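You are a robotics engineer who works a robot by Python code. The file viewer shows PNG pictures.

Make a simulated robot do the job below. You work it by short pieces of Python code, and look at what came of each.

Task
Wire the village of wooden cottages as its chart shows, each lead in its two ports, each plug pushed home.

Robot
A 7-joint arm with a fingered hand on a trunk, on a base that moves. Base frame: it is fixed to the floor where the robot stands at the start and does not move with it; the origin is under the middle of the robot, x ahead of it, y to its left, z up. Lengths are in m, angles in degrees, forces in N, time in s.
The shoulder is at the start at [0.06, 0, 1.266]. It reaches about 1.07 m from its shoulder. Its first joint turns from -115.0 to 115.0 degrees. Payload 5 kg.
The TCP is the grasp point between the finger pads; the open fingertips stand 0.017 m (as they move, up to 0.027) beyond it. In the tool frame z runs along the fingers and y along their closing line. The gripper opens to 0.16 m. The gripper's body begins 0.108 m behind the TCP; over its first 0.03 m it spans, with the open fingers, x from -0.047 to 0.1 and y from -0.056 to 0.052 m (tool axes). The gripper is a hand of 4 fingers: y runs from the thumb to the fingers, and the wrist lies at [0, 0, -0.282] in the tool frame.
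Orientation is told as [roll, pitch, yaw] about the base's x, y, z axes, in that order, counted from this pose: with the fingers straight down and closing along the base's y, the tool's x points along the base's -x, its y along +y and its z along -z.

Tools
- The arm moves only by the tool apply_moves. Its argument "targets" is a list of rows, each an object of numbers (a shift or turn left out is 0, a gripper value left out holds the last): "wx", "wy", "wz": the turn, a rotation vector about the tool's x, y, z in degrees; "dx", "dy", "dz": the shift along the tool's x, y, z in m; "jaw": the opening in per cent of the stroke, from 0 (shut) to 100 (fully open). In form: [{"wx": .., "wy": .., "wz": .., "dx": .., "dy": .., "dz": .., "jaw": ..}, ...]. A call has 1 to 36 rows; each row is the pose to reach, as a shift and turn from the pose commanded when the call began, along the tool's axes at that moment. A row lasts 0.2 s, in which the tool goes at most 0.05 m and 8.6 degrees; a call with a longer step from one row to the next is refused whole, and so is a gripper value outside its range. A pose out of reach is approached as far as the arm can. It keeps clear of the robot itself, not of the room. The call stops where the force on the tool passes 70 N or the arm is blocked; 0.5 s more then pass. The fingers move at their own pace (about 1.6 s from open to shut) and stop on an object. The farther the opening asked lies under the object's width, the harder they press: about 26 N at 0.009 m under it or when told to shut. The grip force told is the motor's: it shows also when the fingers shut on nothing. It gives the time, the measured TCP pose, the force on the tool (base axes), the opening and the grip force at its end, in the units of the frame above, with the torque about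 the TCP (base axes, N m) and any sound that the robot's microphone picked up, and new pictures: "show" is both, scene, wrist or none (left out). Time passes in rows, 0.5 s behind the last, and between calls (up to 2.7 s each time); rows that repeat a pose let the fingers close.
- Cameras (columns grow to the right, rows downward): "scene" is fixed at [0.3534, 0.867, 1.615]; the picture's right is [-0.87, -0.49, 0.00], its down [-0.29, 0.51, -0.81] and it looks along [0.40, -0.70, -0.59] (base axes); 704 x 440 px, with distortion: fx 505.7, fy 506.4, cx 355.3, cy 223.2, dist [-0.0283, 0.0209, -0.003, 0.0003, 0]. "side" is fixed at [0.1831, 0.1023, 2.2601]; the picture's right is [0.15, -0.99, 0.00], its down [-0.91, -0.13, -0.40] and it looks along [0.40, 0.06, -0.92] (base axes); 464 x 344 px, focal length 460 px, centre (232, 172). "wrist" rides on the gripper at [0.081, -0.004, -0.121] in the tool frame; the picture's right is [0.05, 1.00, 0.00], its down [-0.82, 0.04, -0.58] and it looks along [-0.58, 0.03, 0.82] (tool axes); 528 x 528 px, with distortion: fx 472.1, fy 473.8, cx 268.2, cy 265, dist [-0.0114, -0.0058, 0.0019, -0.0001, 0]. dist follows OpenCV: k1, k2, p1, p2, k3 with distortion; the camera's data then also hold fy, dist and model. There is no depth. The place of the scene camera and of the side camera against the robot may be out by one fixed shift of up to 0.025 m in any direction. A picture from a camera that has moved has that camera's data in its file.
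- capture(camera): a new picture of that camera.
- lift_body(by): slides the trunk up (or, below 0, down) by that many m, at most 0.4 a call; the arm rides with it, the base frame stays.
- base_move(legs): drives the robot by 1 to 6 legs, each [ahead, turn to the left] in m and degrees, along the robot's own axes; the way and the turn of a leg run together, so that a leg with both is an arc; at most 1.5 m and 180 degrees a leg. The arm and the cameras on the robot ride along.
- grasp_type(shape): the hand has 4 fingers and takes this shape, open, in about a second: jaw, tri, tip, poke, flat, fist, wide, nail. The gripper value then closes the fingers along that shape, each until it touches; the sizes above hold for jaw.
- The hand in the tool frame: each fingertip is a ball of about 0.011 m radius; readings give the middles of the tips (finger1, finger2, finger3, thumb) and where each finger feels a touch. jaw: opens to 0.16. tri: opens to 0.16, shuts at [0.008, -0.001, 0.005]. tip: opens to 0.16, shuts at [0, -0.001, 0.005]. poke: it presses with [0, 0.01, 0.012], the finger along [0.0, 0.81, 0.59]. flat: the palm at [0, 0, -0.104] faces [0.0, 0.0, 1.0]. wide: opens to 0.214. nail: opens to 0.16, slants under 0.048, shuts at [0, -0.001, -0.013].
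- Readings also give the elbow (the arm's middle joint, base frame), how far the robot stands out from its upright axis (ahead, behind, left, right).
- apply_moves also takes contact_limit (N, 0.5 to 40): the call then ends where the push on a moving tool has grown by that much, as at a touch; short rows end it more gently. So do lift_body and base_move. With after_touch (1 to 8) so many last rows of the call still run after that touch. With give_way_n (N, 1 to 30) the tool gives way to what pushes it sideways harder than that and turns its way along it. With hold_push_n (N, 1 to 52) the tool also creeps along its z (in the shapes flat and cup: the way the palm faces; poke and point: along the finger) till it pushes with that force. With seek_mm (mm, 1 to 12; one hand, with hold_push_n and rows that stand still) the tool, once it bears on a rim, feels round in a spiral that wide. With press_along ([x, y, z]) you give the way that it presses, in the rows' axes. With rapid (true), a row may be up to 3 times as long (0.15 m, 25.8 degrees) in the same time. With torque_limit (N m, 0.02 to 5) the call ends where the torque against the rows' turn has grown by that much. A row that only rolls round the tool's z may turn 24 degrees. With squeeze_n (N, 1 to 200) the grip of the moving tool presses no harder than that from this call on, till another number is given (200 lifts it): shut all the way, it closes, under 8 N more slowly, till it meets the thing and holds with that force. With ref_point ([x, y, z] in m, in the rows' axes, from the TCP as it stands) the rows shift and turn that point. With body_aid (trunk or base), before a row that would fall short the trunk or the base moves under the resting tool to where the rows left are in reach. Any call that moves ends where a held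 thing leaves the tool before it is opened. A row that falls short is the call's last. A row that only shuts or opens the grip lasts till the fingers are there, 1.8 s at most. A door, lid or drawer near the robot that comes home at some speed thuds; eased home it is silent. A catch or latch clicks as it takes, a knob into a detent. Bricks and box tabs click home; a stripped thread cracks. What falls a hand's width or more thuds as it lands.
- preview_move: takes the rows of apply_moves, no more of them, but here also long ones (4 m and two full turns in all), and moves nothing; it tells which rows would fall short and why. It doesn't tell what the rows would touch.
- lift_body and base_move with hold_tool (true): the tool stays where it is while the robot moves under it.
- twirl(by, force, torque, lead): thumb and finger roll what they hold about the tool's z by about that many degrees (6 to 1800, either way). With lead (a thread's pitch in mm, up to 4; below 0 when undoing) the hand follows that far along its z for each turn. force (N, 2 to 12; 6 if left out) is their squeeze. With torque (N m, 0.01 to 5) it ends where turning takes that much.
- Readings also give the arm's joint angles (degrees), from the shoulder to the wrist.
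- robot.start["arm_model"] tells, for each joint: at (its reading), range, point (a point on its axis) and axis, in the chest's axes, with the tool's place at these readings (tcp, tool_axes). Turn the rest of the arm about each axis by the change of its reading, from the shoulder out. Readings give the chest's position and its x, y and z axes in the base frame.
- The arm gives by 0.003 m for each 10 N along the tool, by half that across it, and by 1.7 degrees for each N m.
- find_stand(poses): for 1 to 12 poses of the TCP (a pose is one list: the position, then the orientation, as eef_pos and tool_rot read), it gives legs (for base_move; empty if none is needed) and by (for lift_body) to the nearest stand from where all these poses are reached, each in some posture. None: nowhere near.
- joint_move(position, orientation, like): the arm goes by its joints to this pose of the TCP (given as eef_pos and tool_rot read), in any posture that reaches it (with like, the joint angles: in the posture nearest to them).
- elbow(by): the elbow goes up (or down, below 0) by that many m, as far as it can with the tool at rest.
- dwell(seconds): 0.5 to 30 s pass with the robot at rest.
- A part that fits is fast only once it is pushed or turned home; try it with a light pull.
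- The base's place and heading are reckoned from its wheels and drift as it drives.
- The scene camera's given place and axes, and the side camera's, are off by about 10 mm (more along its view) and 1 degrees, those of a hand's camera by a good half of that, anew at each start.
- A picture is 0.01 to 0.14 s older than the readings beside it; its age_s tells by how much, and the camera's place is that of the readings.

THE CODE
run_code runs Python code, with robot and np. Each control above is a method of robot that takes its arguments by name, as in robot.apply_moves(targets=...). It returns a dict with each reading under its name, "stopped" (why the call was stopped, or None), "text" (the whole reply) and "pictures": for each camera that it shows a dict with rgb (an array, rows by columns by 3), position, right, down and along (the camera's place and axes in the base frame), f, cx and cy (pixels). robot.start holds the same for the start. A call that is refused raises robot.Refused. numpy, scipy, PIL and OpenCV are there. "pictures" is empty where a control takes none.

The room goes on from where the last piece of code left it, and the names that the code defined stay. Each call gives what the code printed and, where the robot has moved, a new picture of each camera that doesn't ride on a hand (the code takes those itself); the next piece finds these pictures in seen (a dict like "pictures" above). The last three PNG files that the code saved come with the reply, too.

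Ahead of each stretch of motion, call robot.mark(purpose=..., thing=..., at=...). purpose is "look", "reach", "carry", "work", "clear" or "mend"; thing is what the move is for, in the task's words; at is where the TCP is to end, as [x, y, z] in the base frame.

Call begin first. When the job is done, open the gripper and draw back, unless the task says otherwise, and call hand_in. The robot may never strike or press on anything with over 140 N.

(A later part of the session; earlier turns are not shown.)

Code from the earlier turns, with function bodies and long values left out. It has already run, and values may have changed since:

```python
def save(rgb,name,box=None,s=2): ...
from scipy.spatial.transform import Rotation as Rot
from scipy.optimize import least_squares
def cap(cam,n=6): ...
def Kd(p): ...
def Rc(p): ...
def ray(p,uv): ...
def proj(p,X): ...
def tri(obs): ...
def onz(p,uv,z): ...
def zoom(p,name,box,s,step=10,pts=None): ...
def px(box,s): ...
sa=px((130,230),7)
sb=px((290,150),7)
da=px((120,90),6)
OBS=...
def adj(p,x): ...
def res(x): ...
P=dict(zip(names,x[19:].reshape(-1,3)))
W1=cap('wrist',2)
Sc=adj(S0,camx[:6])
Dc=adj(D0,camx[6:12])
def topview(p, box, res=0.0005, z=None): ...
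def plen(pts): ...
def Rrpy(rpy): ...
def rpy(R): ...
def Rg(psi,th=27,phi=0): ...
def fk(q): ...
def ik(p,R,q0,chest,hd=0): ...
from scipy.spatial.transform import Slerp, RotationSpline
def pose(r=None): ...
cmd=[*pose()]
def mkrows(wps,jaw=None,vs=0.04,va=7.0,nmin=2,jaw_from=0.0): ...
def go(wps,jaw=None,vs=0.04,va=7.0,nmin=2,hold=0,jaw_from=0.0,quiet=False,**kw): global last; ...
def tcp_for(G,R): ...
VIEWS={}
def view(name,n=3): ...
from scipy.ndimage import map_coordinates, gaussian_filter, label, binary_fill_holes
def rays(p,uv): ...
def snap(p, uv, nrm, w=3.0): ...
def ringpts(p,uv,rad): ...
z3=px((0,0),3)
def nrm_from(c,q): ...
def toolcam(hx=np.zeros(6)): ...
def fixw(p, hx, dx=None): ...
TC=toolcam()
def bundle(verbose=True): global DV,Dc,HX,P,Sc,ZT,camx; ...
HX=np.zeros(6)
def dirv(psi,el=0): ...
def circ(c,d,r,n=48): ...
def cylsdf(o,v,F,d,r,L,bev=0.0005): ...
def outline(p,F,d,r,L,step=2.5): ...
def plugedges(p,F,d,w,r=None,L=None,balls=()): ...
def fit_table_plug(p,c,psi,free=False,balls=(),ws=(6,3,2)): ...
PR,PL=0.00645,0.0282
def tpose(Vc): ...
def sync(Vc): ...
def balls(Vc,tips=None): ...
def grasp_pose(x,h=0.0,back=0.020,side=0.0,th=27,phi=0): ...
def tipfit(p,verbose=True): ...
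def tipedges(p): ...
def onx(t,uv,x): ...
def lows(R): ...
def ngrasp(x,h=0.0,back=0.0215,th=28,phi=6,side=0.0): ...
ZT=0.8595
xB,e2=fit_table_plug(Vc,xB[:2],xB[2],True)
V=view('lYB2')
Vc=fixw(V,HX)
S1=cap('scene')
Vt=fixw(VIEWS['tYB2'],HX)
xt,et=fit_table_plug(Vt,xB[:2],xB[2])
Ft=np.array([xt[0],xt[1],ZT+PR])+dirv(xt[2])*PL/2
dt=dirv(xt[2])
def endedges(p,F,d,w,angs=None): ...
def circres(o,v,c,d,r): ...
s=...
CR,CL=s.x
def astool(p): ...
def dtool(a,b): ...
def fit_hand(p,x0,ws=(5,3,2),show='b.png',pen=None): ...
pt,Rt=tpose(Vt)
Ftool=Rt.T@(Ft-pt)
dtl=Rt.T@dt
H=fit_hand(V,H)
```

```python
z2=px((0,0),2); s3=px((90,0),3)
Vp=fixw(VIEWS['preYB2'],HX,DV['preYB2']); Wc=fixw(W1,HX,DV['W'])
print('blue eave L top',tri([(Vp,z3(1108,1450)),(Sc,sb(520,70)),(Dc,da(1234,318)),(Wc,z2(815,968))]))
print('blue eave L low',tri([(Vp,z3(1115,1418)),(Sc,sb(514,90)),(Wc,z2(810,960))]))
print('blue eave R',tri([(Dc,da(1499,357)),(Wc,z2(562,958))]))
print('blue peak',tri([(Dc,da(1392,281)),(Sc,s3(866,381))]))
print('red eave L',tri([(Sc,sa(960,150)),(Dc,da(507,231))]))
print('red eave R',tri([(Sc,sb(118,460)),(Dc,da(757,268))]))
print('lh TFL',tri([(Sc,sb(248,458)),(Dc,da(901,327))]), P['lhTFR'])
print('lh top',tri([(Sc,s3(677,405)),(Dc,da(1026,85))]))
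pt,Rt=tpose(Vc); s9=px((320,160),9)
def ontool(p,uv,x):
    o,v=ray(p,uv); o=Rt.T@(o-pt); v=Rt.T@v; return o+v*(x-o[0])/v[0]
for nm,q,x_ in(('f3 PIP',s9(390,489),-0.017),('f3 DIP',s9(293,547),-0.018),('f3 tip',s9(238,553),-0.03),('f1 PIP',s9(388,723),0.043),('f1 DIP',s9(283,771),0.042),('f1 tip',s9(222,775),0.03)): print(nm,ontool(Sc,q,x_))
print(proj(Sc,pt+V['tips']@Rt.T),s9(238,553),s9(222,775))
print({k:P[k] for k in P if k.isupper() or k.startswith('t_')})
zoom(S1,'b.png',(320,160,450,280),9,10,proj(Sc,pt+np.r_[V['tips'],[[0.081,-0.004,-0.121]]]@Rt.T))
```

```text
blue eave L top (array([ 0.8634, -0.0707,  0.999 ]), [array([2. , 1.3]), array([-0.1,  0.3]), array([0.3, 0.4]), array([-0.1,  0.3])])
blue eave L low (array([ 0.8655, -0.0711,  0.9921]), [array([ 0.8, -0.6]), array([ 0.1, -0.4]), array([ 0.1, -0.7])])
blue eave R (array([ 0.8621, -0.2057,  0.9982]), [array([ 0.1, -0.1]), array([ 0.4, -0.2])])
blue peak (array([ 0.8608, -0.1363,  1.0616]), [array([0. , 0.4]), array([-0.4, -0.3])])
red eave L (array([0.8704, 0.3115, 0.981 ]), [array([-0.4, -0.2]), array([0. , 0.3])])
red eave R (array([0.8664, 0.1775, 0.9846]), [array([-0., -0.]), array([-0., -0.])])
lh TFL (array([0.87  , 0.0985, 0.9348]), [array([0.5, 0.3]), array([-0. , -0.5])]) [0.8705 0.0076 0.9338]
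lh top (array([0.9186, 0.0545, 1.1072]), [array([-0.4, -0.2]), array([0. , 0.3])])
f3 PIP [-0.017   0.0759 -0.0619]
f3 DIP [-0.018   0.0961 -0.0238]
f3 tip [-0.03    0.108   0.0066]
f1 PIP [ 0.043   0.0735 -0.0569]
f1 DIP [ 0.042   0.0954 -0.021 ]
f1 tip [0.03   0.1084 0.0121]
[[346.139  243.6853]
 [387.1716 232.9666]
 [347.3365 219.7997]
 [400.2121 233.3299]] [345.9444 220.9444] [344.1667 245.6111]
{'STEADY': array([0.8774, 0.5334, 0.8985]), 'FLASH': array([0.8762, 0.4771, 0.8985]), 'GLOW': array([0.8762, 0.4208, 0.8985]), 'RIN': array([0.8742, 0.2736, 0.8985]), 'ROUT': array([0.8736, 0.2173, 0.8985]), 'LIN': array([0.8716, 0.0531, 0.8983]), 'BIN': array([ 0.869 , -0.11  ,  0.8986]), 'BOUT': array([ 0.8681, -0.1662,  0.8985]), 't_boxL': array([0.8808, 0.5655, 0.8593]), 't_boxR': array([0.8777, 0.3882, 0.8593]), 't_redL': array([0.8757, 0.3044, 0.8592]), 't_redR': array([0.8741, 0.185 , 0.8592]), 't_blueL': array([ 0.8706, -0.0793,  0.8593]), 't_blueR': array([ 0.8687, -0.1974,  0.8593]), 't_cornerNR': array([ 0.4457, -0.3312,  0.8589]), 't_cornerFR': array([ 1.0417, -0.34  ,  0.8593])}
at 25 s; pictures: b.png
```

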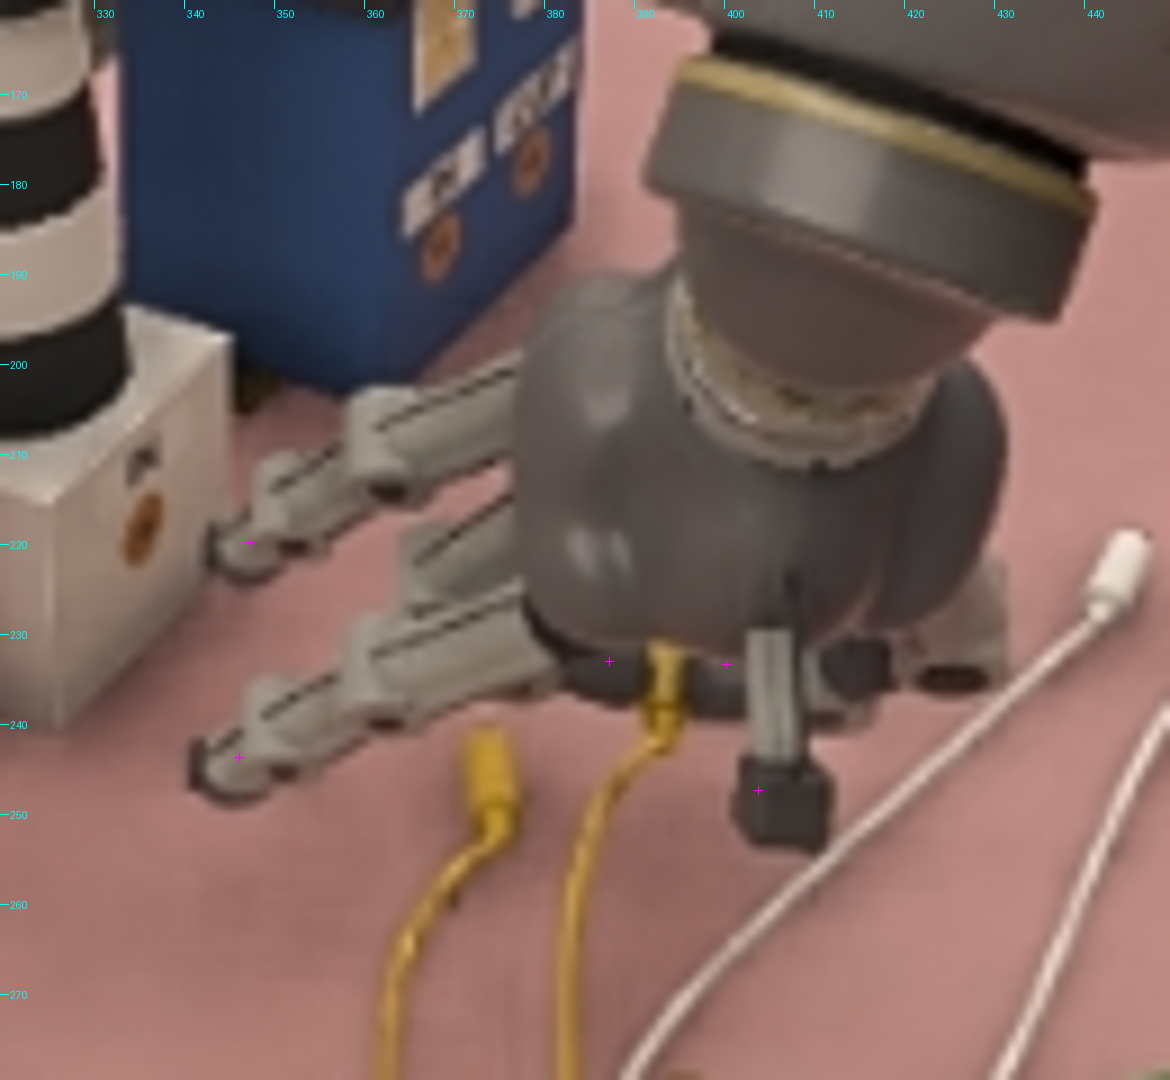

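```python
FYAW=-0.8
def facex(y): return 0.869+(y+0.11)*np.tan(np.radians(-FYAW))
def poly_sdf(q,poly):
    poly=np.array(poly); d=np.full(len(q),1e9); ins=np.ones(len(q),bool); sg=None
    for i in range(len(poly)):
        a,b=poly[i],poly[(i+1)%len(poly)]; e=b-a; t=np.clip((q-a)@e/(e@e),0,1); d=np.minimum(d,np.linalg.norm(q-a-np.outer(t,e),axis=1))
        ins&=(e[0]*(q[:,1]-a[1])-e[1]*(q[:,0]-a[0]))>=0
    return np.where(ins,-d,d)
def prism(Q,poly,x0,x1):
    a=poly_sdf(Q[:,1:],poly); xr=Q[:,0]-facex(Q[:,1]); b=np.maximum(x0-xr,xr-x1)
    return np.hypot(np.maximum(a,0),np.maximum(b,0))+np.minimum(np.maximum(a,b),0)
def world_sdf(Q):
    o={}
    for nm,y0,y1,ze,zp in(('blue',-0.1974,-0.0793,0.998,1.061),('red',0.185,0.3044,0.983,1.046)):
        m=(y0+y1)/2; o[nm]=prism(Q,[(y0,0.85),(y1,0.85),(y1,ze),(m,zp-.005),(y0,ze)],0,0.09)
        o[nm+'roof']=np.minimum(prism(Q,[(m,zp-.009),(y1+.004,ze-.007),(y1+.009,ze-.001),(m,zp)],-0.007,0.1),prism(Q,[(y0-.009,ze-.001),(y0-.004,ze-.007),(m,zp-.009),(m,zp)],-0.007,0.1))
    o['lh']=prism(Q,[(0.0076,.85),(0.0985,.85),(0.0985,.935),(0.0076,.935)],0,0.09)
    o['tower']=np.maximum(np.hypot(Q[:,0]-0.917,Q[:,1]-0.053)-0.034,Q[:,2]-1.11)
    o['box']=prism(Q,[(0.388,.85),(0.5655,.85),(0.5655,.951),(0.388,.951)],0,0.09)
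    return o
def seg(a,b,r0,r1=None,n=10): t=np.linspace(0,1,n)[:,None]; return np.c_[np.array(a)*(1-t)+np.array(b)*t,r0*(1-t)+(r1 or r0)*t]
def handparts(k):
    # k=0: idle fingers fully out, 1: sagged in
    Rm=Rot.from_euler('x',-9.5*(1-k),degrees=True).as_matrix(); M=np.array([0,0.03,-0.113]); H_={}
    for nm,x in(('f1',0.03),('f3',-0.03)):
        J=[M+Rm@(np.array(q)-M)+[x,0,0] for q in([0,0.03,-0.113],[0,0.074,-0.063],[0,0.094,-0.026],[0,0.105,-0.001])]
        H_[nm]=np.r_[seg(J[0],J[1],0.013),seg(J[1],J[2],0.013,0.012),seg(J[2],J[3],0.012,0.0115)]
    H_['f2']=np.r_[seg([0,0.014,-0.0115],[0,0.038,-0.022],0.011,0.013),seg([0,0.038,-0.022],[0,0.058,-0.055],0.013),seg([0,0.058,-0.055],[0,0.03,-0.113],0.013)]
    H_['th']=np.r_[seg([0,-0.016,-0.0145],[0,-0.039,-0.024],0.013,0.015),seg([0,-0.039,-0.024],[0,-0.062,-0.058],0.015),seg([0,-0.062,-0.058],[0,-0.035,-0.115],0.016)]
    H_['palm']=np.r_[seg([-0.037,-0.046,-0.118],[-0.037,0.042,-0.118],0.011),seg([-0.04,-0.046,-0.14],[-0.04,0.042,-0.14],0.011)]
    H_['cam']=seg([0.075,-0.004,-0.115],[0.088,-0.004,-0.13],0.017)
    return H_
def clear(p,R,parts=None,ks=(0,0.5,1.0)):
    best=(1,'')
    for k in ks:
        for nm,S in handparts(k).items():
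            if parts and nm not in parts: continue
            Q=p+S[:,:3]@R.T
            for w,d in world_sdf(Q).items():
                m=(d-S[:,3]).min()
                if m<best[0]: best=(m,nm+'-'+w+str(k))
    return round(best[0]*1000,1),best[1]
def port_pose(H,port,phi,gap=0.0,yaw=None,el=0):
    # pose of the TCP that puts the plug's front face 'gap' before the port
    yaw=FYAW if yaw is None else yaw; D=dirv(yaw,el); R=Rg(yaw,H[3]+el,phi) if el==0 else Rg(yaw,H[3],phi); d=R@dtool(*H[3:]); a=np.cross(d,D)
    R=Rot.from_rotvec(a/ max(np.linalg.norm(a),1e-12)*np.arcsin(np.linalg.norm(a))).as_matrix()@R
    return np.array(port)-D*gap-R@H[:3],R
for tl in(22,25,28):
    Hh=np.array([0,-0.001,-0.013,tl,0]); Hh[:3]+=dtool(tl,0)*0.0213+0.009*np.array([np.sin(np.radians(tl)),0,np.cos(np.radians(tl))])
    print('tilt',tl,Hh)
    for nm in('BIN','BOUT','LIN','RIN','GLOW','FLASH'):
        print(' ',nm,[(ph,*clear(*port_pose(Hh,P[nm],ph),parts=('f3','palm'))) for ph in(0,6,12,16,20,25,30)])
```

```text
tilt 22 [-0.0164 -0.001   0.0033 22.      0.    ]
  BIN [(0, np.float64(-17.3), 'f3-lh0'), (6, np.float64(-13.1), 'f3-lh0'), (12, np.float64(-2.8), 'f3-lh0.5'), (16, np.float64(-2.0), 'f3-blueroof1.0'), (20, np.float64(-3.6), 'f3-blueroof1.0'), (25, np.float64(-6.2), 'f3-blueroof1.0'), (30, np.float64(-9.2), 'f3-blueroof1.0')]
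  BOUT [(0, np.float64(-9.0), 'f3-blue1.0'), (6, np.float64(-10.7), 'f3-blue1.0'), (12, np.float64(-12.7), 'f3-blue1.0'), (16, np.float64(-14.6), 'f3-blue1.0'), (20, np.float64(-15.5), 'f3-blue1.0'), (25, np.float64(-17.5), 'f3-blue1.0'), (30, np.float64(-18.5), 'f3-blue1.0')]
  LIN [(0, np.float64(-2.9), 'f3-red0'), (6, np.float64(0.0), 'f3-red0'), (12, np.float64(4.3), 'f3-red0'), (16, np.float64(7.9), 'f3-red0'), (20, np.float64(12.0), 'f3-red0'), (25, np.float64(12.0), 'f3-redroof0'), (30, np.float64(15.8), 'f3-redroof0')]
  RIN [(0, np.float64(-17.1), 'f3-box0'), (6, np.float64(-17.1), 'f3-box0'), (12, np.float64(-13.2), 'f3-box0'), (16, np.float64(-8.2), 'f3-box0'), (20, np.float64(-2.7), 'f3-redroof1.0'), (25, np.float64(-4.9), 'f3-redroof1.0'), (30, np.float64(-7.2), 'f3-redroof1.0')]
  GLOW [(0, np.float64(-22.3), 'f3-box1.0'), (6, np.float64(-22.3), 'f3-box1.0'), (12, np.float64(-22.3), 'f3-box1.0'), (16, np.float64(-22.3), 'f3-box1.0'), (20, np.float64(-19.2), 'f3-box1.0'), (25, np.float64(-10.9), 'f3-box1.0'), (30, np.float64(-3.1), 'f3-box1.0')]
  FLASH [(0, np.float64(-9.0), 'f3-box1.0'), (6, np.float64(-11.2), 'f3-box1.0'), (12, np.float64(-12.6), 'f3-box1.0'), (16, np.float64(-12.3), 'f3-box1.0'), (20, np.float64(-11.4), 'f3-box1.0'), (25, np.float64(-8.8), 'f3-box1.0'), (30, np.float64(-3.1), 'f3-box1.0')]
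tilt 25 [-0.0155 -0.001   0.0042 25.      0.    ]
  BIN [(0, np.float64(-16.6), 'f3-lh0'), (6, np.float64(-11.7), 'f3-lh0'), (12, np.float64(-1.9), 'f3-lh0.5'), (16, np.float64(1.1), 'f3-blueroof1.0'), (20, np.float64(-1.0), 'f3-blueroof1.0'), (25, np.float64(-3.9), 'f3-blueroof1.0'), (30, np.float64(-6.5), 'f3-blueroof1.0')]
  BOUT [(0, np.float64(-7.4), 'f3-blue1.0'), (6, np.float64(-10.1), 'f3-blue1.0'), (12, np.float64(-12.3), 'f3-blue1.0'), (16, np.float64(-13.4), 'f3-blue1.0'), (20, np.float64(-15.0), 'f3-blue1.0'), (25, np.float64(-16.8), 'f3-blue1.0'), (30, np.float64(-19.0), 'f3-blue1.0')]
  LIN [(0, np.float64(-2.9), 'f3-red0'), (6, np.float64(0.2), 'f3-red0'), (12, np.float64(4.6), 'f3-red0'), (16, np.float64(8.3), 'f3-red0'), (20, np.float64(12.5), 'f3-redroof0'), (25, np.float64(11.9), 'f3-redroof0'), (30, np.float64(16.3), 'f3-redroof0')]
  RIN [(0, np.float64(-16.4), 'f3-box0'), (6, np.float64(-16.4), 'f3-box0'), (12, np.float64(-12.9), 'f3-box0'), (16, np.float64(-6.9), 'f3-box0'), (20, np.float64(-0.3), 'f3-redroof1.0'), (25, np.float64(-3.1), 'f3-redroof1.0'), (30, np.float64(-5.6), 'f3-redroof1.0')]
  GLOW [(0, np.float64(-22.2), 'f3-box1.0'), (6, np.float64(-22.2), 'f3-box1.0'), (12, np.float64(-22.2), 'f3-box1.0'), (16, np.float64(-22.2), 'f3-box1.0'), (20, np.float64(-17.6), 'f3-box1.0'), (25, np.float64(-9.4), 'f3-box1.0'), (30, np.float64(-1.6), 'f3-box1.0')]
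  FLASH [(0, np.float64(-7.6), 'f3-box1.0'), (6, np.float64(-9.8), 'f3-box1.0'), (12, np.float64(-12.5), 'f3-box1.0'), (16, np.float64(-12.2), 'f3-box1.0'), (20, np.float64(-10.3), 'f3-box1.0'), (25, np.float64(-7.9), 'f3-box1.0'), (30, np.float64(-1.6), 'f3-box1.0')]
tilt 28 [-0.0146 -0.001   0.0049 28.      0.    ]
  BIN [(0, np.float64(-15.8), 'f3-lh0'), (6, np.float64(-10.3), 'f3-lh0'), (12, np.float64(-1.0), 'f3-lh0.5'), (16, np.float64(4.5), 'f3-blueroof1.0'), (20, np.float64(2.0), 'f3-blueroof1.0'), (25, np.float64(-1.1), 'f3-blueroof1.0'), (30, np.float64(-4.4), 'f3-blueroof1.0')]
  BOUT [(0, np.float64(-6.1), 'f3-blue1.0'), (6, np.float64(-8.9), 'f3-blue1.0'), (12, np.float64(-11.4), 'f3-blue1.0'), (16, np.float64(-13.3), 'f3-blue1.0'), (20, np.float64(-14.8), 'f3-blue1.0'), (25, np.float64(-16.5), 'f3-blue1.0'), (30, np.float64(-18.5), 'f3-blue1.0')]
  LIN [(0, np.float64(-3.0), 'f3-red0'), (6, np.float64(0.3), 'f3-red0'), (12, np.float64(4.9), 'f3-red0'), (16, np.float64(8.7), 'f3-red0'), (20, np.float64(12.0), 'f3-redroof0'), (25, np.float64(11.9), 'f3-redroof0'), (30, np.float64(17.0), 'f3-redroof0')]
  RIN [(0, np.float64(-15.6), 'f3-box0'), (6, np.float64(-15.6), 'f3-box0'), (12, np.float64(-12.7), 'f3-box0'), (16, np.float64(-5.5), 'f3-box0'), (20, np.float64(1.8), 'f3-box0.5'), (25, np.float64(-1.5), 'f3-redroof1.0'), (30, np.float64(-4.0), 'f3-redroof1.0')]
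  GLOW [(0, np.float64(-22.1), 'f3-box1.0'), (6, np.float64(-22.1), 'f3-box1.0'), (12, np.float64(-22.1), 'f3-box1.0'), (16, np.float64(-22.1), 'f3-box1.0'), (20, np.float64(-16.0), 'f3-box1.0'), (25, np.float64(-7.9), 'f3-box1.0'), (30, np.float64(-0.2), 'f3-box1.0')]
  FLASH [(0, np.float64(-6.3), 'f3-box1.0'), (6, np.float64(-8.9), 'f3-box1.0'), (12, np.float64(-11.3), 'f3-box1.0'), (16, np.float64(-11.1), 'f3-box1.0'), (20, np.float64(-10.2), 'f3-box1.0'), (25, np.float64(-7.2), 'f3-box1.0'), (30, np.float64(-0.2), 'f3-box1.0')]
at 25 s; pictures: none, as the robot has not moved
```

```python
H=np.array([-0.0150,-0.0009,0.0046,25.3,-0.45]); sync(Vc)
tp,Rp=port_pose(H,P['BIN'],15,0.034); print(tp,rpy(Rp),clear(tp,Rp))
mid=0.5*(cmd[0]+tp)+[-0.012,-0.012,0.006]; Rm=Slerp([0,1],Rot.from_matrix([cmd[1],Rp]))(0.55).as_matrix(); print(clear(mid,Rm))
wps=[(mid,Rm),(tp,Rp)]
print(robot.preview_move(targets=mkrows(wps))['text'])
robot.mark(purpose='carry',thing='yellow lead plug to blue cottage IN',at=list(map(float,port_pose(H,P['BIN'],15,0.012)[0])))
go(wps,vs=0.025,va=6.5,squeeze_n=15)
V=view('preBIN'); Vc=fixw(V,HX); print(tpose(Vc)[0])
H1=fit_hand(V,H)
zoom(V,'a.png',(0,0,528,528),3,20,proj(Vc,np.array([P['BIN'],P['BOUT']])))
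```

```text
[ 0.8195 -0.108   0.8966] [ 16.5237 -24.4963  -7.3467] (np.float64(18.2), 'f3-lh1.0')
(np.float64(29.2), 'f3-lh0.5')
every row is in reach
fingertips at the last pose, as now bent (base frame): [[0.794, -0.004, 0.912], [0.816, -0.1, 0.909], [0.848, -0.012, 0.937], [0.814, -0.128, 0.905]]
11 rows time_s: 27.8
eef_pos: [0.8193, -0.11, 0.897]
tool_rot: [16.5, -24.4, -7.3]
wrist_force: [-0.3, 0.7, -1.0]
wrist_torque: [0.01, 0.01, -0.01]
opening: 0.0035
finger_force: 6.9
shape: nail
fingertips: [[0.0301, 0.0951, 0.0037], [0.0004, 0.0116, -0.0108], [-0.0293, 0.0954, 0.0056], [0.0003, -0.0161, -0.0135]]
touch: [-, [-0.0004, 0.0049, -0.0021], -, [-0.0009, -0.0072, -0.0016]]
joint angles: [37.6, 71.1, 38.5, 73.0, -36.3, 29.3, -98.0]
elbow: [0.373, -0.2141, 1.3616]
joints allow a turn about the tool's z of: [340.0, -90.0]
trunk travel left (down, up): [-0.875, 0.115]
robot x, y, heading: [0.0, -0.0023, -0.2]
stands out: [0.865, 0.302, 0.345, 0.345]
chest position: [-0.001, -0.0004, 1.2668]
chest axes: [[1.0, -0.0001, 0.0], [0.0001, 1.0, 0.0], [0.0, 0.0, 1.0]]
err mm [-0.1789 -2.0181  0.3572]
[ 0.8196 -0.1091  0.8955]
held [-0.0174 -0.0007  0.0064 18.3476 -0.3715] sd [0.0004 0.0001 0.0005 0.4553 0.198 ] n 27 10 rms 1.03 pad gaps [np.float64(0.11), np.float64(0.46)] pinch behind front [np.float64(25.3), np.float64(21.6)]
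at 28 s; pictures: scene, side, b.png, a.png
```

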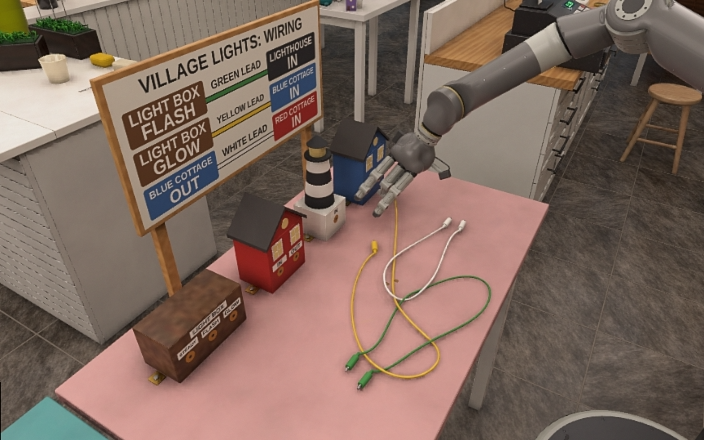

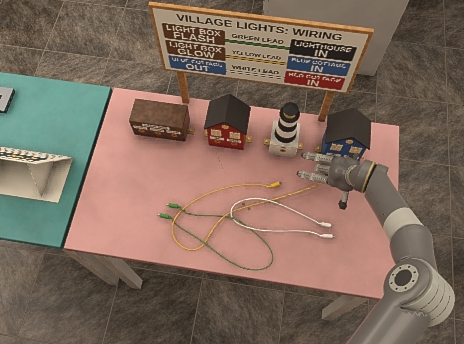

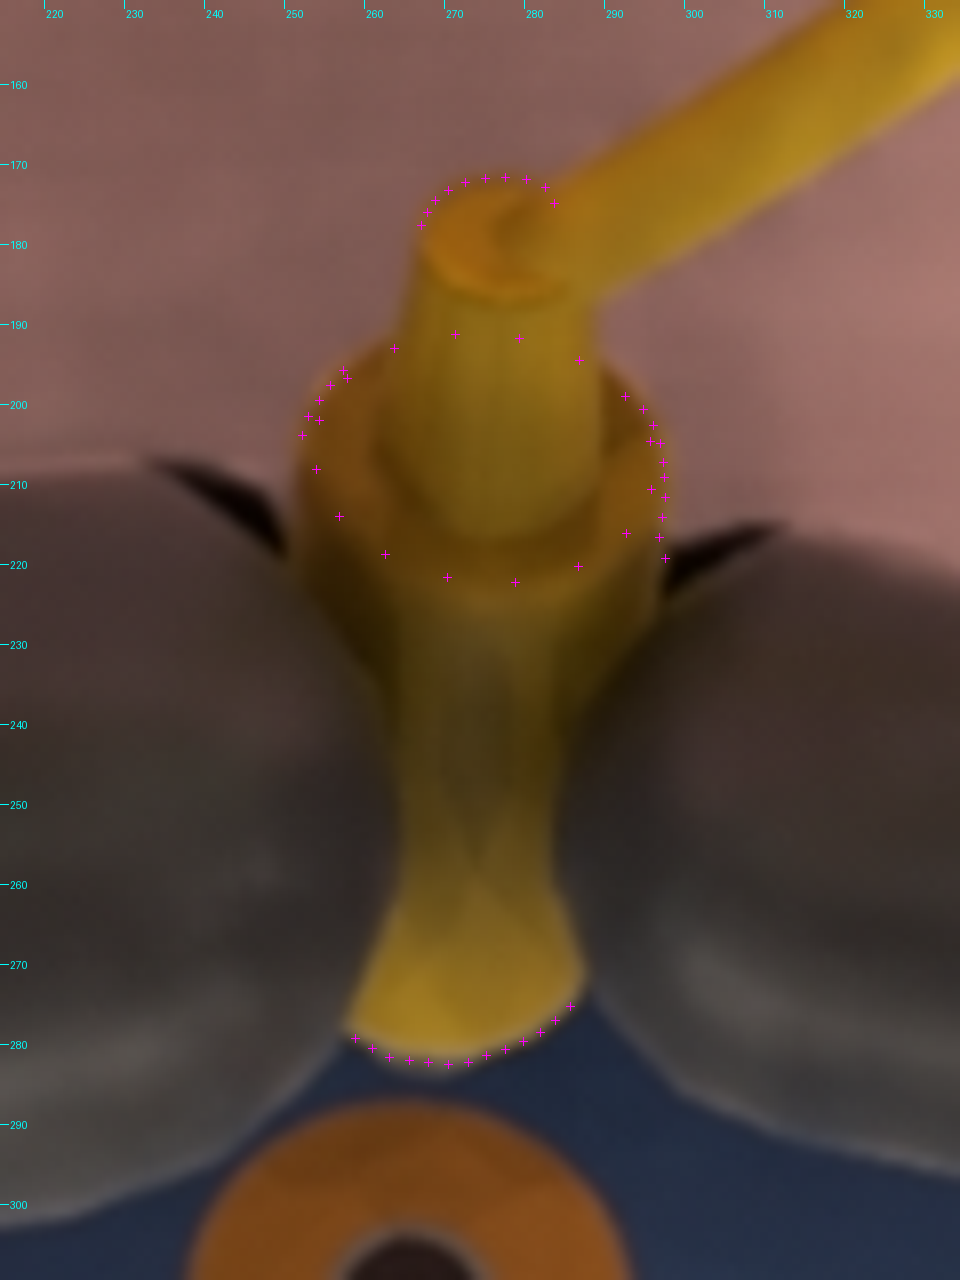

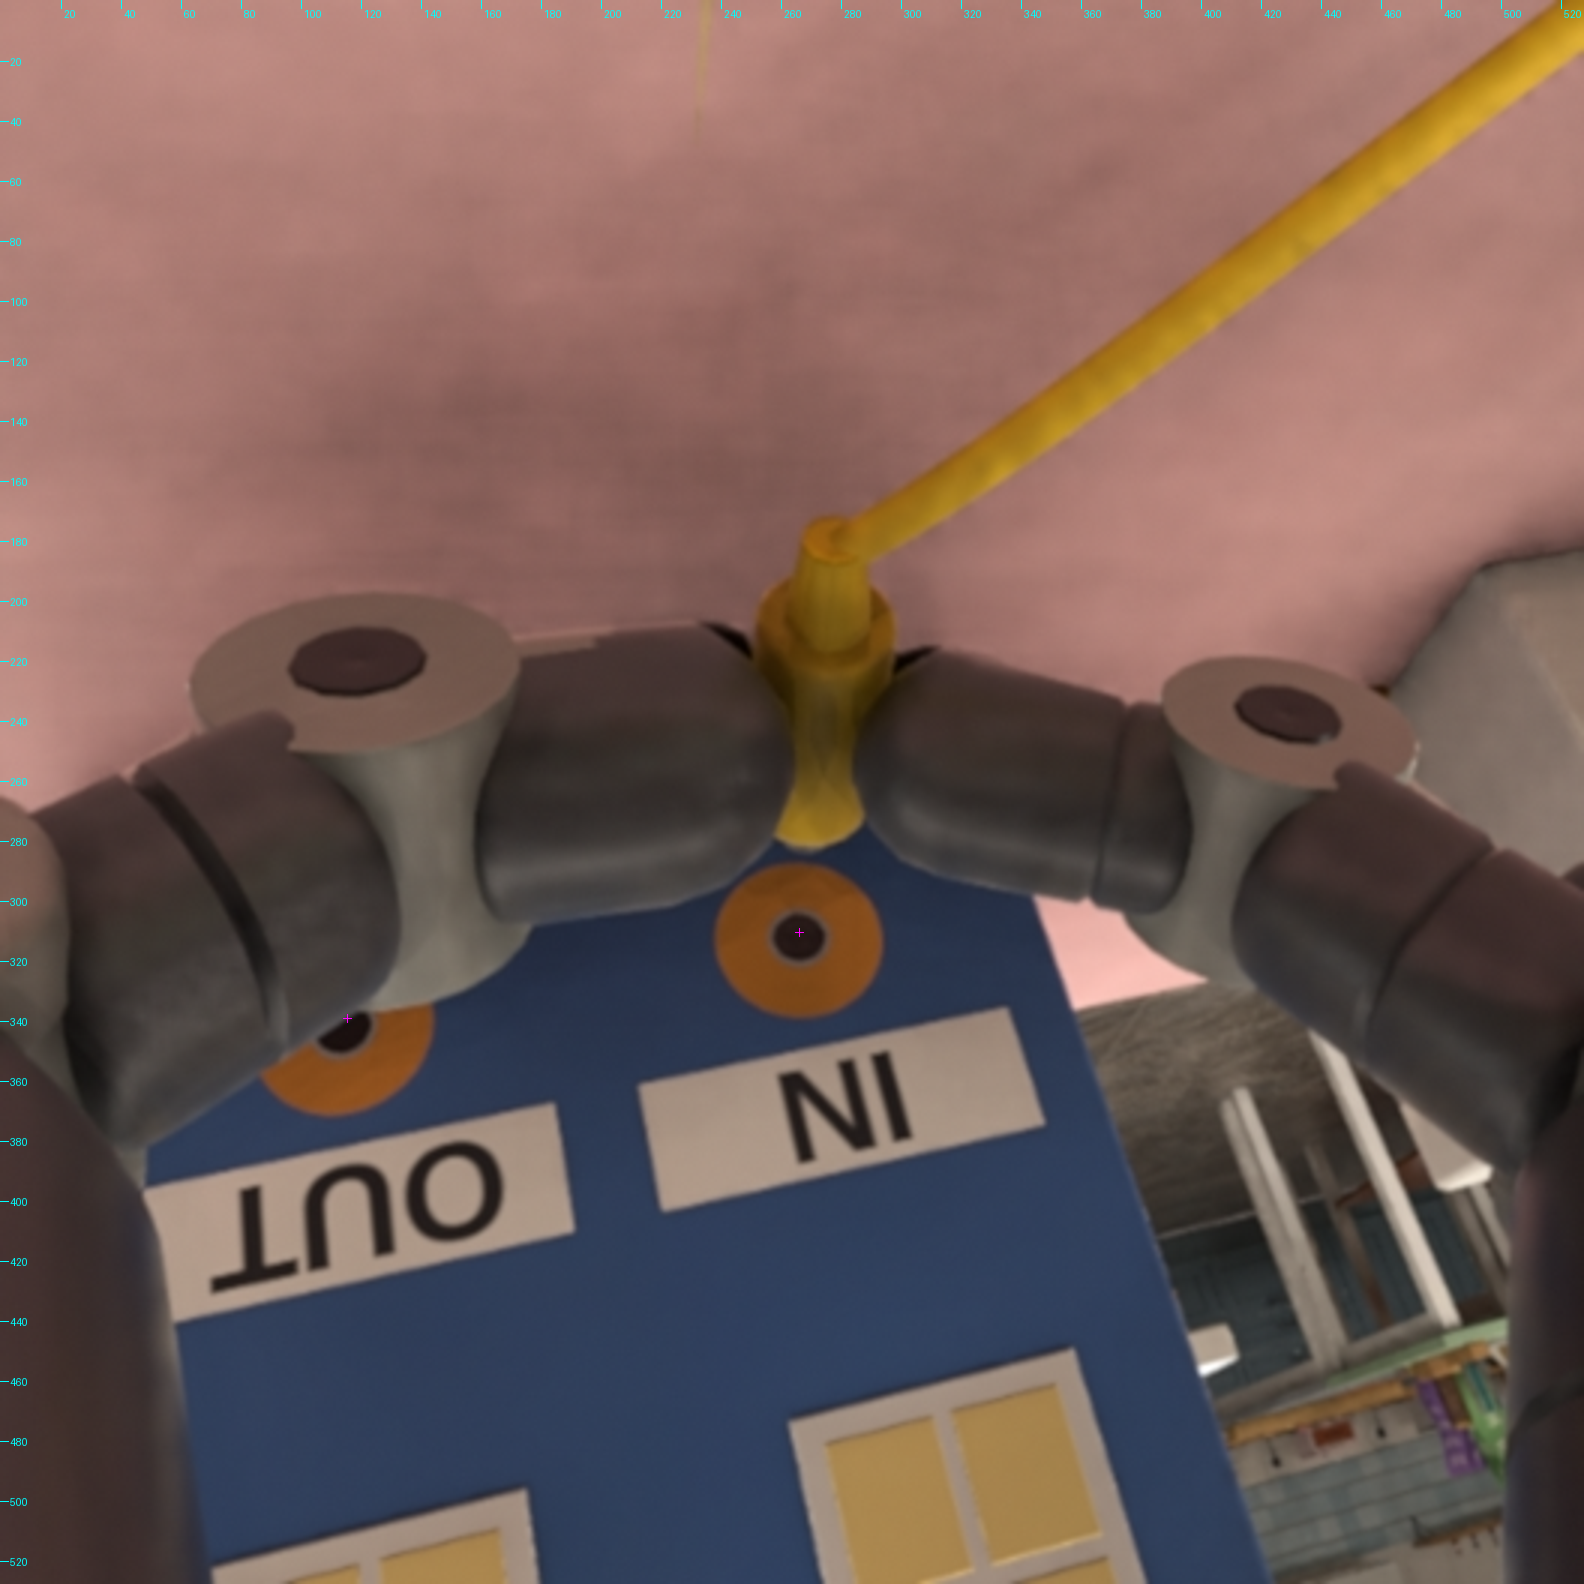

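```python
CB=np.array([0,0,-0.0128])
def fit_hand(p,x0,ws=(5,3,2),show='b.png',back=None,sb_=0.0004,table=None,extra=None):
    t=astool(p); tf=tipfit(p); tf[:,0]=0; bl=[(tf[0],0.013),(tf[1],0.011)]; x=np.array(x0,float)
    for w in ws:
        F,d=x[:3],dtool(*x[3:]); e=plugedges(t,F,d,w,balls=bl+[(tf[0]+[0,0.006,0.012],0.004),(tf[1]+[0,-0.005,0.010],0.004)]); e2=endedges(t,F,d,w); o,v=rays(t,e); o,v2=rays(t,e2)
        def f(x):
            F,d=x[:3],dtool(*x[3:]); r=[cylsdf(o,v,F,d,PR,PL)/0.00015,circres(o,v2,F-d*(PL+CL),d,CR)/0.00015]
            if back is not None: r.append([((F-CB)@d-back)/sb_/3]*9)
            if table is not None: r.append([((table[0]+table[1]@F)[2]-ZT-PR)/0.0003]*9)
            return np.concatenate(r)
        s=least_squares(f,x,loss='soft_l1',x_scale=[1e-3]*3+[2,2]); x=s.x
    F,d=x[:3],dtool(*x[3:])
    print('held',x,'n',len(e),len(e2),'rms',np.sqrt(np.mean(s.fun**2)).round(2),'back',round((F-CB)@d*1000,1),'below',round(np.cross(d,F-CB)[1]*1000,1))
    if show: zoom(p,show,(215,140,335,330),7,10,np.r_[e,e2,proj(t,circ(F-d*PL,d,PR-0.0005,16))])
    return x
Vg=fixw(VIEWS['gYB2'],HX)
Hg=fit_hand(VIEWS['gYB2'],[-0.014,-0.001,0.004,28,0],show=None,table=tpose(Vg))
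bk=(Hg[:3]-CB)@dtool(*Hg[3:])
for b_ in(bk,bk+0.001,None):
    Hl=fit_hand(VIEWS['lYB2'],H,show=None,back=b_,sb_=0.0002); H1=fit_hand(V,H1,show=None,back=b_,sb_=0.0002)
def fit_port(p,c0,rad=28,r=None):
    e,_=ringpts(p,proj(p,c0),rad); o,v=rays(p,e); n=dirv(FYAW)
    s=least_squares(lambda x:np.r_[circres(o,v,x[:3],n,x[3] if r is None else r)/0.0001,[((x[:3]-c0)@n)/1e-5 if r is None else (x[3]-r)*1e3]],[*c0,0.011],loss='soft_l1',x_scale=1e-3)
    print('port',s.x,'rms',np.sqrt(np.mean(s.fun**2)).round(2)); return s.x
xp=fit_port(Vc,P['BIN'])
OBS['BIN']['preBIN']=proj(Vc,xp[:3])
OBS['winI']['preBIN']=z3(789,1421); OBS['winI2']['preBIN']=z3(1074,1348); OBS['winO2']['preBIN']=z3(527,1489)
EXTRA=[lambda zt,X:(zt-0.8597)/0.0008]
bundle()
for k in('preYB2','lowYB','preBIN'): fit_port(fixw(VIEWS[k],HX,DV[k]),P['BIN'],16 if k!='preBIN' else 28)
print('face yaw',np.degrees(np.polyfit([P[k][1] for k in P if k.isupper()],[P[k][0] for k in P if k.isupper()],1)[0]))
```

```text
held [-0.0136 -0.001   0.0034 28.6455 -0.5482] n 27 9 rms 0.46 back 19.7 below 7.7
held [-0.0141 -0.0011  0.0033 26.2465 -0.547 ] n 28 9 rms 0.75 back 19.8 below 8.2
held [-0.0151 -0.0009  0.0036 20.5068 -0.5186] n 28 10 rms 0.79 back 19.9 below 10.0
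held [-0.0148 -0.001   0.0043 25.6196 -0.5732] n 27 10 rms 0.66 back 20.8 below 9.0
held [-0.0159 -0.0009  0.0045 19.7146 -0.5316] n 28 10 rms 0.73 back 20.8 below 10.9
held [-0.016  -0.001   0.0057 24.7138 -0.5336] n 28 10 rms 0.61 back 22.2 below 10.1
held [-0.0171 -0.0007  0.006  18.5544 -0.4379] n 31 10 rms 0.77 back 22.2 below 12.4
port [ 0.869  -0.1103  0.8994  0.0106] rms 0.26
cost 17.003220719624053 ZT 0.8596525142440141 0.0006509597941278792 HX [-2.8016  7.181   7.4442] [ 0.2399  0.2109 -0.3951] sd [0.5486 0.8045 1.6901] [0.152  0.1483 0.2165]
STEADY [0.8774 0.5319 0.8989] {'S': [0.1, -0.1], 'D': [-0.2, -0.1]}
FLASH [0.8762 0.4757 0.8989] {'S': [0.0, 0.0], 'D': [0.0, -0.1]}
GLOW [0.8761 0.4195 0.8989] {'S': [-0.0, 0.0], 'D': [0.1, 0.0]}
RIN [0.8742 0.2726 0.8989] {'S': [-0.1, 0.0], 'D': [0.0, 0.1]}
ROUT [0.8736 0.2164 0.8989] {'S': [-0.1, -0.0], 'D': [0.1, 0.2]}
LIN [0.8717 0.0525 0.8987] {'S': [-0.1, -0.2], 'D': [0.3, 0.2], 'W': [0.2, 0.1]}
BIN [ 0.8689 -0.1103  0.899 ] {'S': [0.4, -0.2], 'D': [0.3, 0.2], 'W': [0.0, 0.0], 'preYB2': [0.2, -0.2], 'lowYB': [0.0, -0.1], 'preBIN': [0.0, 0.1]}
BOUT [ 0.8681 -0.1664  0.899 ] {'S': [0.3, -0.1], 'D': [0.2, -0.0], 'W': [0.0, -0.0], 'preYB2': [0.2, -0.1], 'lowYB': [0.0, -0.0]}
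p_wA [ 0.6528 -0.0995  0.866 ] {'S': [-0.4, 0.3], 'D': [-0.1, -0.4], 'W': [-0.8, 0.2], 'preYB2': [-0.8, -0.0]}
p_wB [ 0.6129 -0.1035  0.8661] {'S': [-0.2, 0.3], 'D': [0.2, -0.1], 'W': [-0.2, -0.7]}
p_yA [0.7589 0.0625 0.8661] {'S': [0.2, 0.7], 'D': [-0.4, 0.1], 'preYB2': [0.0, 0.4], 'W': [-0.9, 0.6]}
p_yB [0.7251 0.042  0.8659] {'S': [-0.0, 0.4], 'D': [-0.2, -0.2], 'preYB2': [-0.2, -0.4], 'W': [-0.3, 0.2], 'lowYB': [-0.0, 0.7]}
p_gA [0.6415 0.3918 0.866 ] {'S': [0.1, 0.1], 'D': [0.1, -0.2]}
p_gB [0.6018 0.4022 0.866 ] {'S': [-0.0, 0.2], 'D': [0.2, -0.1]}
{'W': (array([-0. ,  0. , -0.2]), array([-0.  ,  0.02, -0.01])), 'lowYB': (array([ 0.3, -0.1,  0.4]), array([-0.03, -0.02,  0.04])), 'preBIN': (array([ 0.1,  0. , -0.3]), array([ 0.01,  0.02, -0.  ])), 'preYB2': (array([-0.3,  0. ,  0.2]), array([-0.01,  0.02, -0.02]))}
port [ 0.8689 -0.1108  0.8989  0.0104] rms 0.48
port [ 0.8689 -0.1105  0.8989  0.0103] rms 0.33
port [ 0.8689 -0.1103  0.8989  0.0105] rms 0.27
face yaw 0.7415760444791952
at 28 s; pictures: none, as the robot has not moved
```

```python
FYAW=-0.75
Vc=fixw(V,HX,DV['preBIN'])
Hg=fit_hand(VIEWS['gYB2'],Hg,show=None,table=tpose(fixw(VIEWS['gYB2'],HX)))
H1=fit_hand(V,H1,back=0.0208,sb_=0.0003)
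print([handparts(k)['f3'][-1] for k in (1,1.4,1.7,2)])
def Htilt(tl,below=0.0105,back=0.0208): return np.r_[CB+[0,-0.0009,0]+dtool(tl,0)*back+below*np.array([np.sin(np.radians(tl)),0,np.cos(np.radians(tl))]),tl,-0.5]
for gap in(0.006,0):
  for tl in(16,19,22,25,28):
    print(gap,tl,[(ph,*map(str,clear(*port_pose(Htilt(tl),P['BIN'],ph,gap),parts=('f3','palm','f1','th','f2'),ks=(1.3,1.7)))) for ph in(0,4,8,12,16)])
```

```text
held [-0.0133 -0.0011  0.0031 29.2976 -0.5908] n 25 9 rms 0.46 back 19.4 below 7.4
held [-0.0161 -0.0009  0.0049 20.1269 -0.5449] n 28 10 rms 0.75 back 21.2 below 11.1
[array([-0.03  ,  0.105 , -0.001 ,  0.0115]), array([-0.03  ,  0.0974,  0.0037,  0.0115]), array([-0.03  ,  0.0915,  0.0069,  0.0115]), array([-0.03  ,  0.0855,  0.0098,  0.0115])]
0.006 16 [(0, '1.5', 'f3-blueroof1.7'), (4, '-0.2', 'f3-blueroof1.7'), (8, '-1.7', 'f3-blueroof1.7'), (12, '-3.1', 'f3-blueroof1.7'), (16, '-4.1', 'f3-blueroof1.7')]
0.006 19 [(0, '5.9', 'f3-blueroof1.7'), (4, '3.9', 'f3-blueroof1.7'), (8, '2.0', 'f3-blueroof1.7'), (12, '0.2', 'f3-blueroof1.7'), (16, '-1.3', 'f3-blueroof1.7')]
0.006 22 [(0, '6.1', 'f3-lh1.3'), (4, '6.9', 'f3-lh1.3'), (8, '5.9', 'f3-blueroof1.7'), (12, '3.8', 'f3-blueroof1.7'), (16, '1.7', 'f3-blueroof1.7')]
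0.006 25 [(0, '6.1', 'f3-lh1.3'), (4, '7.0', 'f3-lh1.3'), (8, '8.4', 'f3-lh1.3'), (12, '7.3', 'f3-blueroof1.7'), (16, '5.0', 'f3-blueroof1.7')]
0.006 28 [(0, '6.1', 'f3-lh1.3'), (4, '7.2', 'f3-lh1.3'), (8, '8.7', 'f3-lh1.3'), (12, '10.3', 'f3-blueroof1.7'), (16, '8.0', 'f3-blueroof1.7')]
0 16 [(0, '-4.2', 'f3-blueroof1.7'), (4, '-5.9', 'f3-blueroof1.7'), (8, '-7.2', 'f3-blueroof1.7'), (12, '-8.3', 'f3-blueroof1.7'), (16, '-9.4', 'f3-blueroof1.3')]
0 19 [(0, '0.1', 'f3-blueroof1.7'), (4, '-2.0', 'f3-blueroof1.7'), (8, '-3.8', 'f3-blueroof1.7'), (12, '-5.4', 'f3-blueroof1.7'), (16, '-6.5', 'f3-blueroof1.7')]
0 22 [(0, '4.5', 'f3-blueroof1.7'), (4, '2.2', 'f3-blueroof1.7'), (8, '0.0', 'f3-blueroof1.7'), (12, '-2.1', 'f3-blueroof1.7'), (16, '-3.9', 'f3-blueroof1.7')]
0 25 [(0, '6.2', 'f3-lh1.3'), (4, '6.3', 'f3-blueroof1.7'), (8, '3.9', 'f3-blueroof1.7'), (12, '1.5', 'f3-blueroof1.7'), (16, '-0.8', 'f3-blueroof1.7')]
0 28 [(0, '6.2', 'f3-lh1.3'), (4, '7.2', 'f3-lh1.3'), (8, '7.4', 'f3-blueroof1.7'), (12, '5.1', 'f3-blueroof1.7'), (16, '2.4', 'f3-blueroof1.7')]
at 28 s; pictures: b.png
```

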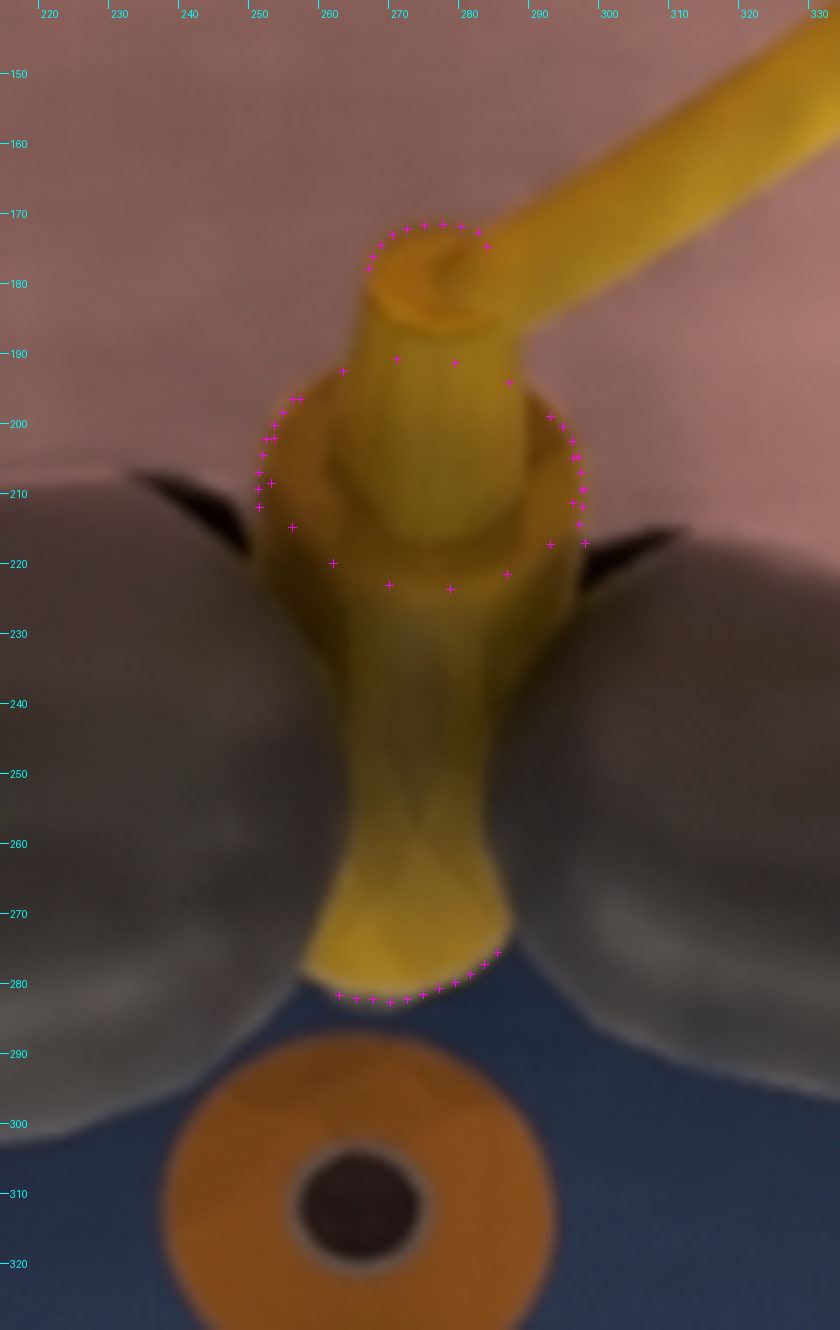

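```python
PINL=0.009
def tip_pose(H,port,th,phi,gap):
    # the pin's tip 'gap' before the mouth, hand tilted th
    R=Rg(FYAW,th,phi); d=R@dtool(*H[3:]); R=Rot.from_euler('z',FYAW-np.degrees(np.arctan2(d[1],d[0])),degrees=True).as_matrix()@R
    return np.array(port)-dirv(FYAW)*gap-R@(H[:3]+PINL*dtool(*H[3:])),R
def aim(Vc,H,port):
    p,R=tpose(Vc); d=R@dtool(*H[3:]); T=p+R@H[:3]+PINL*d; e=Rot.from_euler('z',-FYAW,degrees=True).apply(T-port)*1000
    print('pin tip - port (in, left, up) mm',e.round(2),'yaw off',round(np.degrees(np.arctan2(d[1],d[0]))-FYAW,1),'elev',round(np.degrees(np.arcsin(d[2])),1)); return e
sync(Vc); aim(Vc,H1,P['BIN'])
tp,Rp=tip_pose(H1,P['BIN'],20,4,0.003)
go([(tp,Rp)],vs=0.012,va=5)
V=view('nearBIN'); Vc=fixw(V,HX)
H2=fit_hand(V,H1,back=0.0208,sb_=0.0003); aim(Vc,H2,P['BIN'])
zoom(V,'a.png',(0,0,528,528),3,20,proj(Vc,np.r_[circ(P['BIN'],dirv(FYAW),0.0105,16),circ(P['BOUT'],dirv(FYAW),0.0105,16),[P[k] for k in('winI','winI2','winO2')]]))
```

```text
pin tip - port (in, left, up) mm [-23.68  -0.9   -0.95] yaw off -1.3 elev 4.9
3 rows time_s: 29.7
eef_pos: [0.8392, -0.1108, 0.8995]
tool_rot: [4.1, -20.0, -1.9]
wrist_force: [0.2, -0.6, -0.3]
wrist_torque: [0.01, -0.02, 0.0]
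opening: 0.0034
finger_force: 7.0
shape: nail
fingertips: [[0.0301, 0.0951, 0.0037], [0.0004, 0.0116, -0.0108], [-0.0293, 0.0954, 0.0056], [0.0003, -0.0161, -0.0135]]
touch: [-, [-0.0002, 0.0056, -0.0017], -, [-0.0007, -0.0066, -0.002]]
joint angles: [25.5, 69.6, 28.4, 64.1, -41.4, 39.1, -93.9]
elbow: [0.404, -0.1453, 1.3682]
joints allow a turn about the tool's z of: [320.0, -80.0]
trunk travel left (down, up): [-0.875, 0.115]
robot x, y, heading: [0.0, -0.0023, -0.2]
stands out: [0.886, 0.302, 0.345, 0.345]
chest position: [-0.001, -0.0005, 1.2668]
chest axes: [[1.0, 0.0001, 0.0], [-0.0001, 1.0, 0.0001], [0.0, -0.0001, 1.0]]
err mm [-0.8939 -1.6521  1.3044]
held [-0.0153 -0.001   0.0041 20.6171 -0.924 ] n 27 9 rms 0.65 back 20.3 below 10.5
pin tip - port (in, left, up) mm [-4.13 -1.82  1.5 ] yaw off -0.6 elev -0.6
at 30 s; pictures: scene, side, b.png, a.png
```

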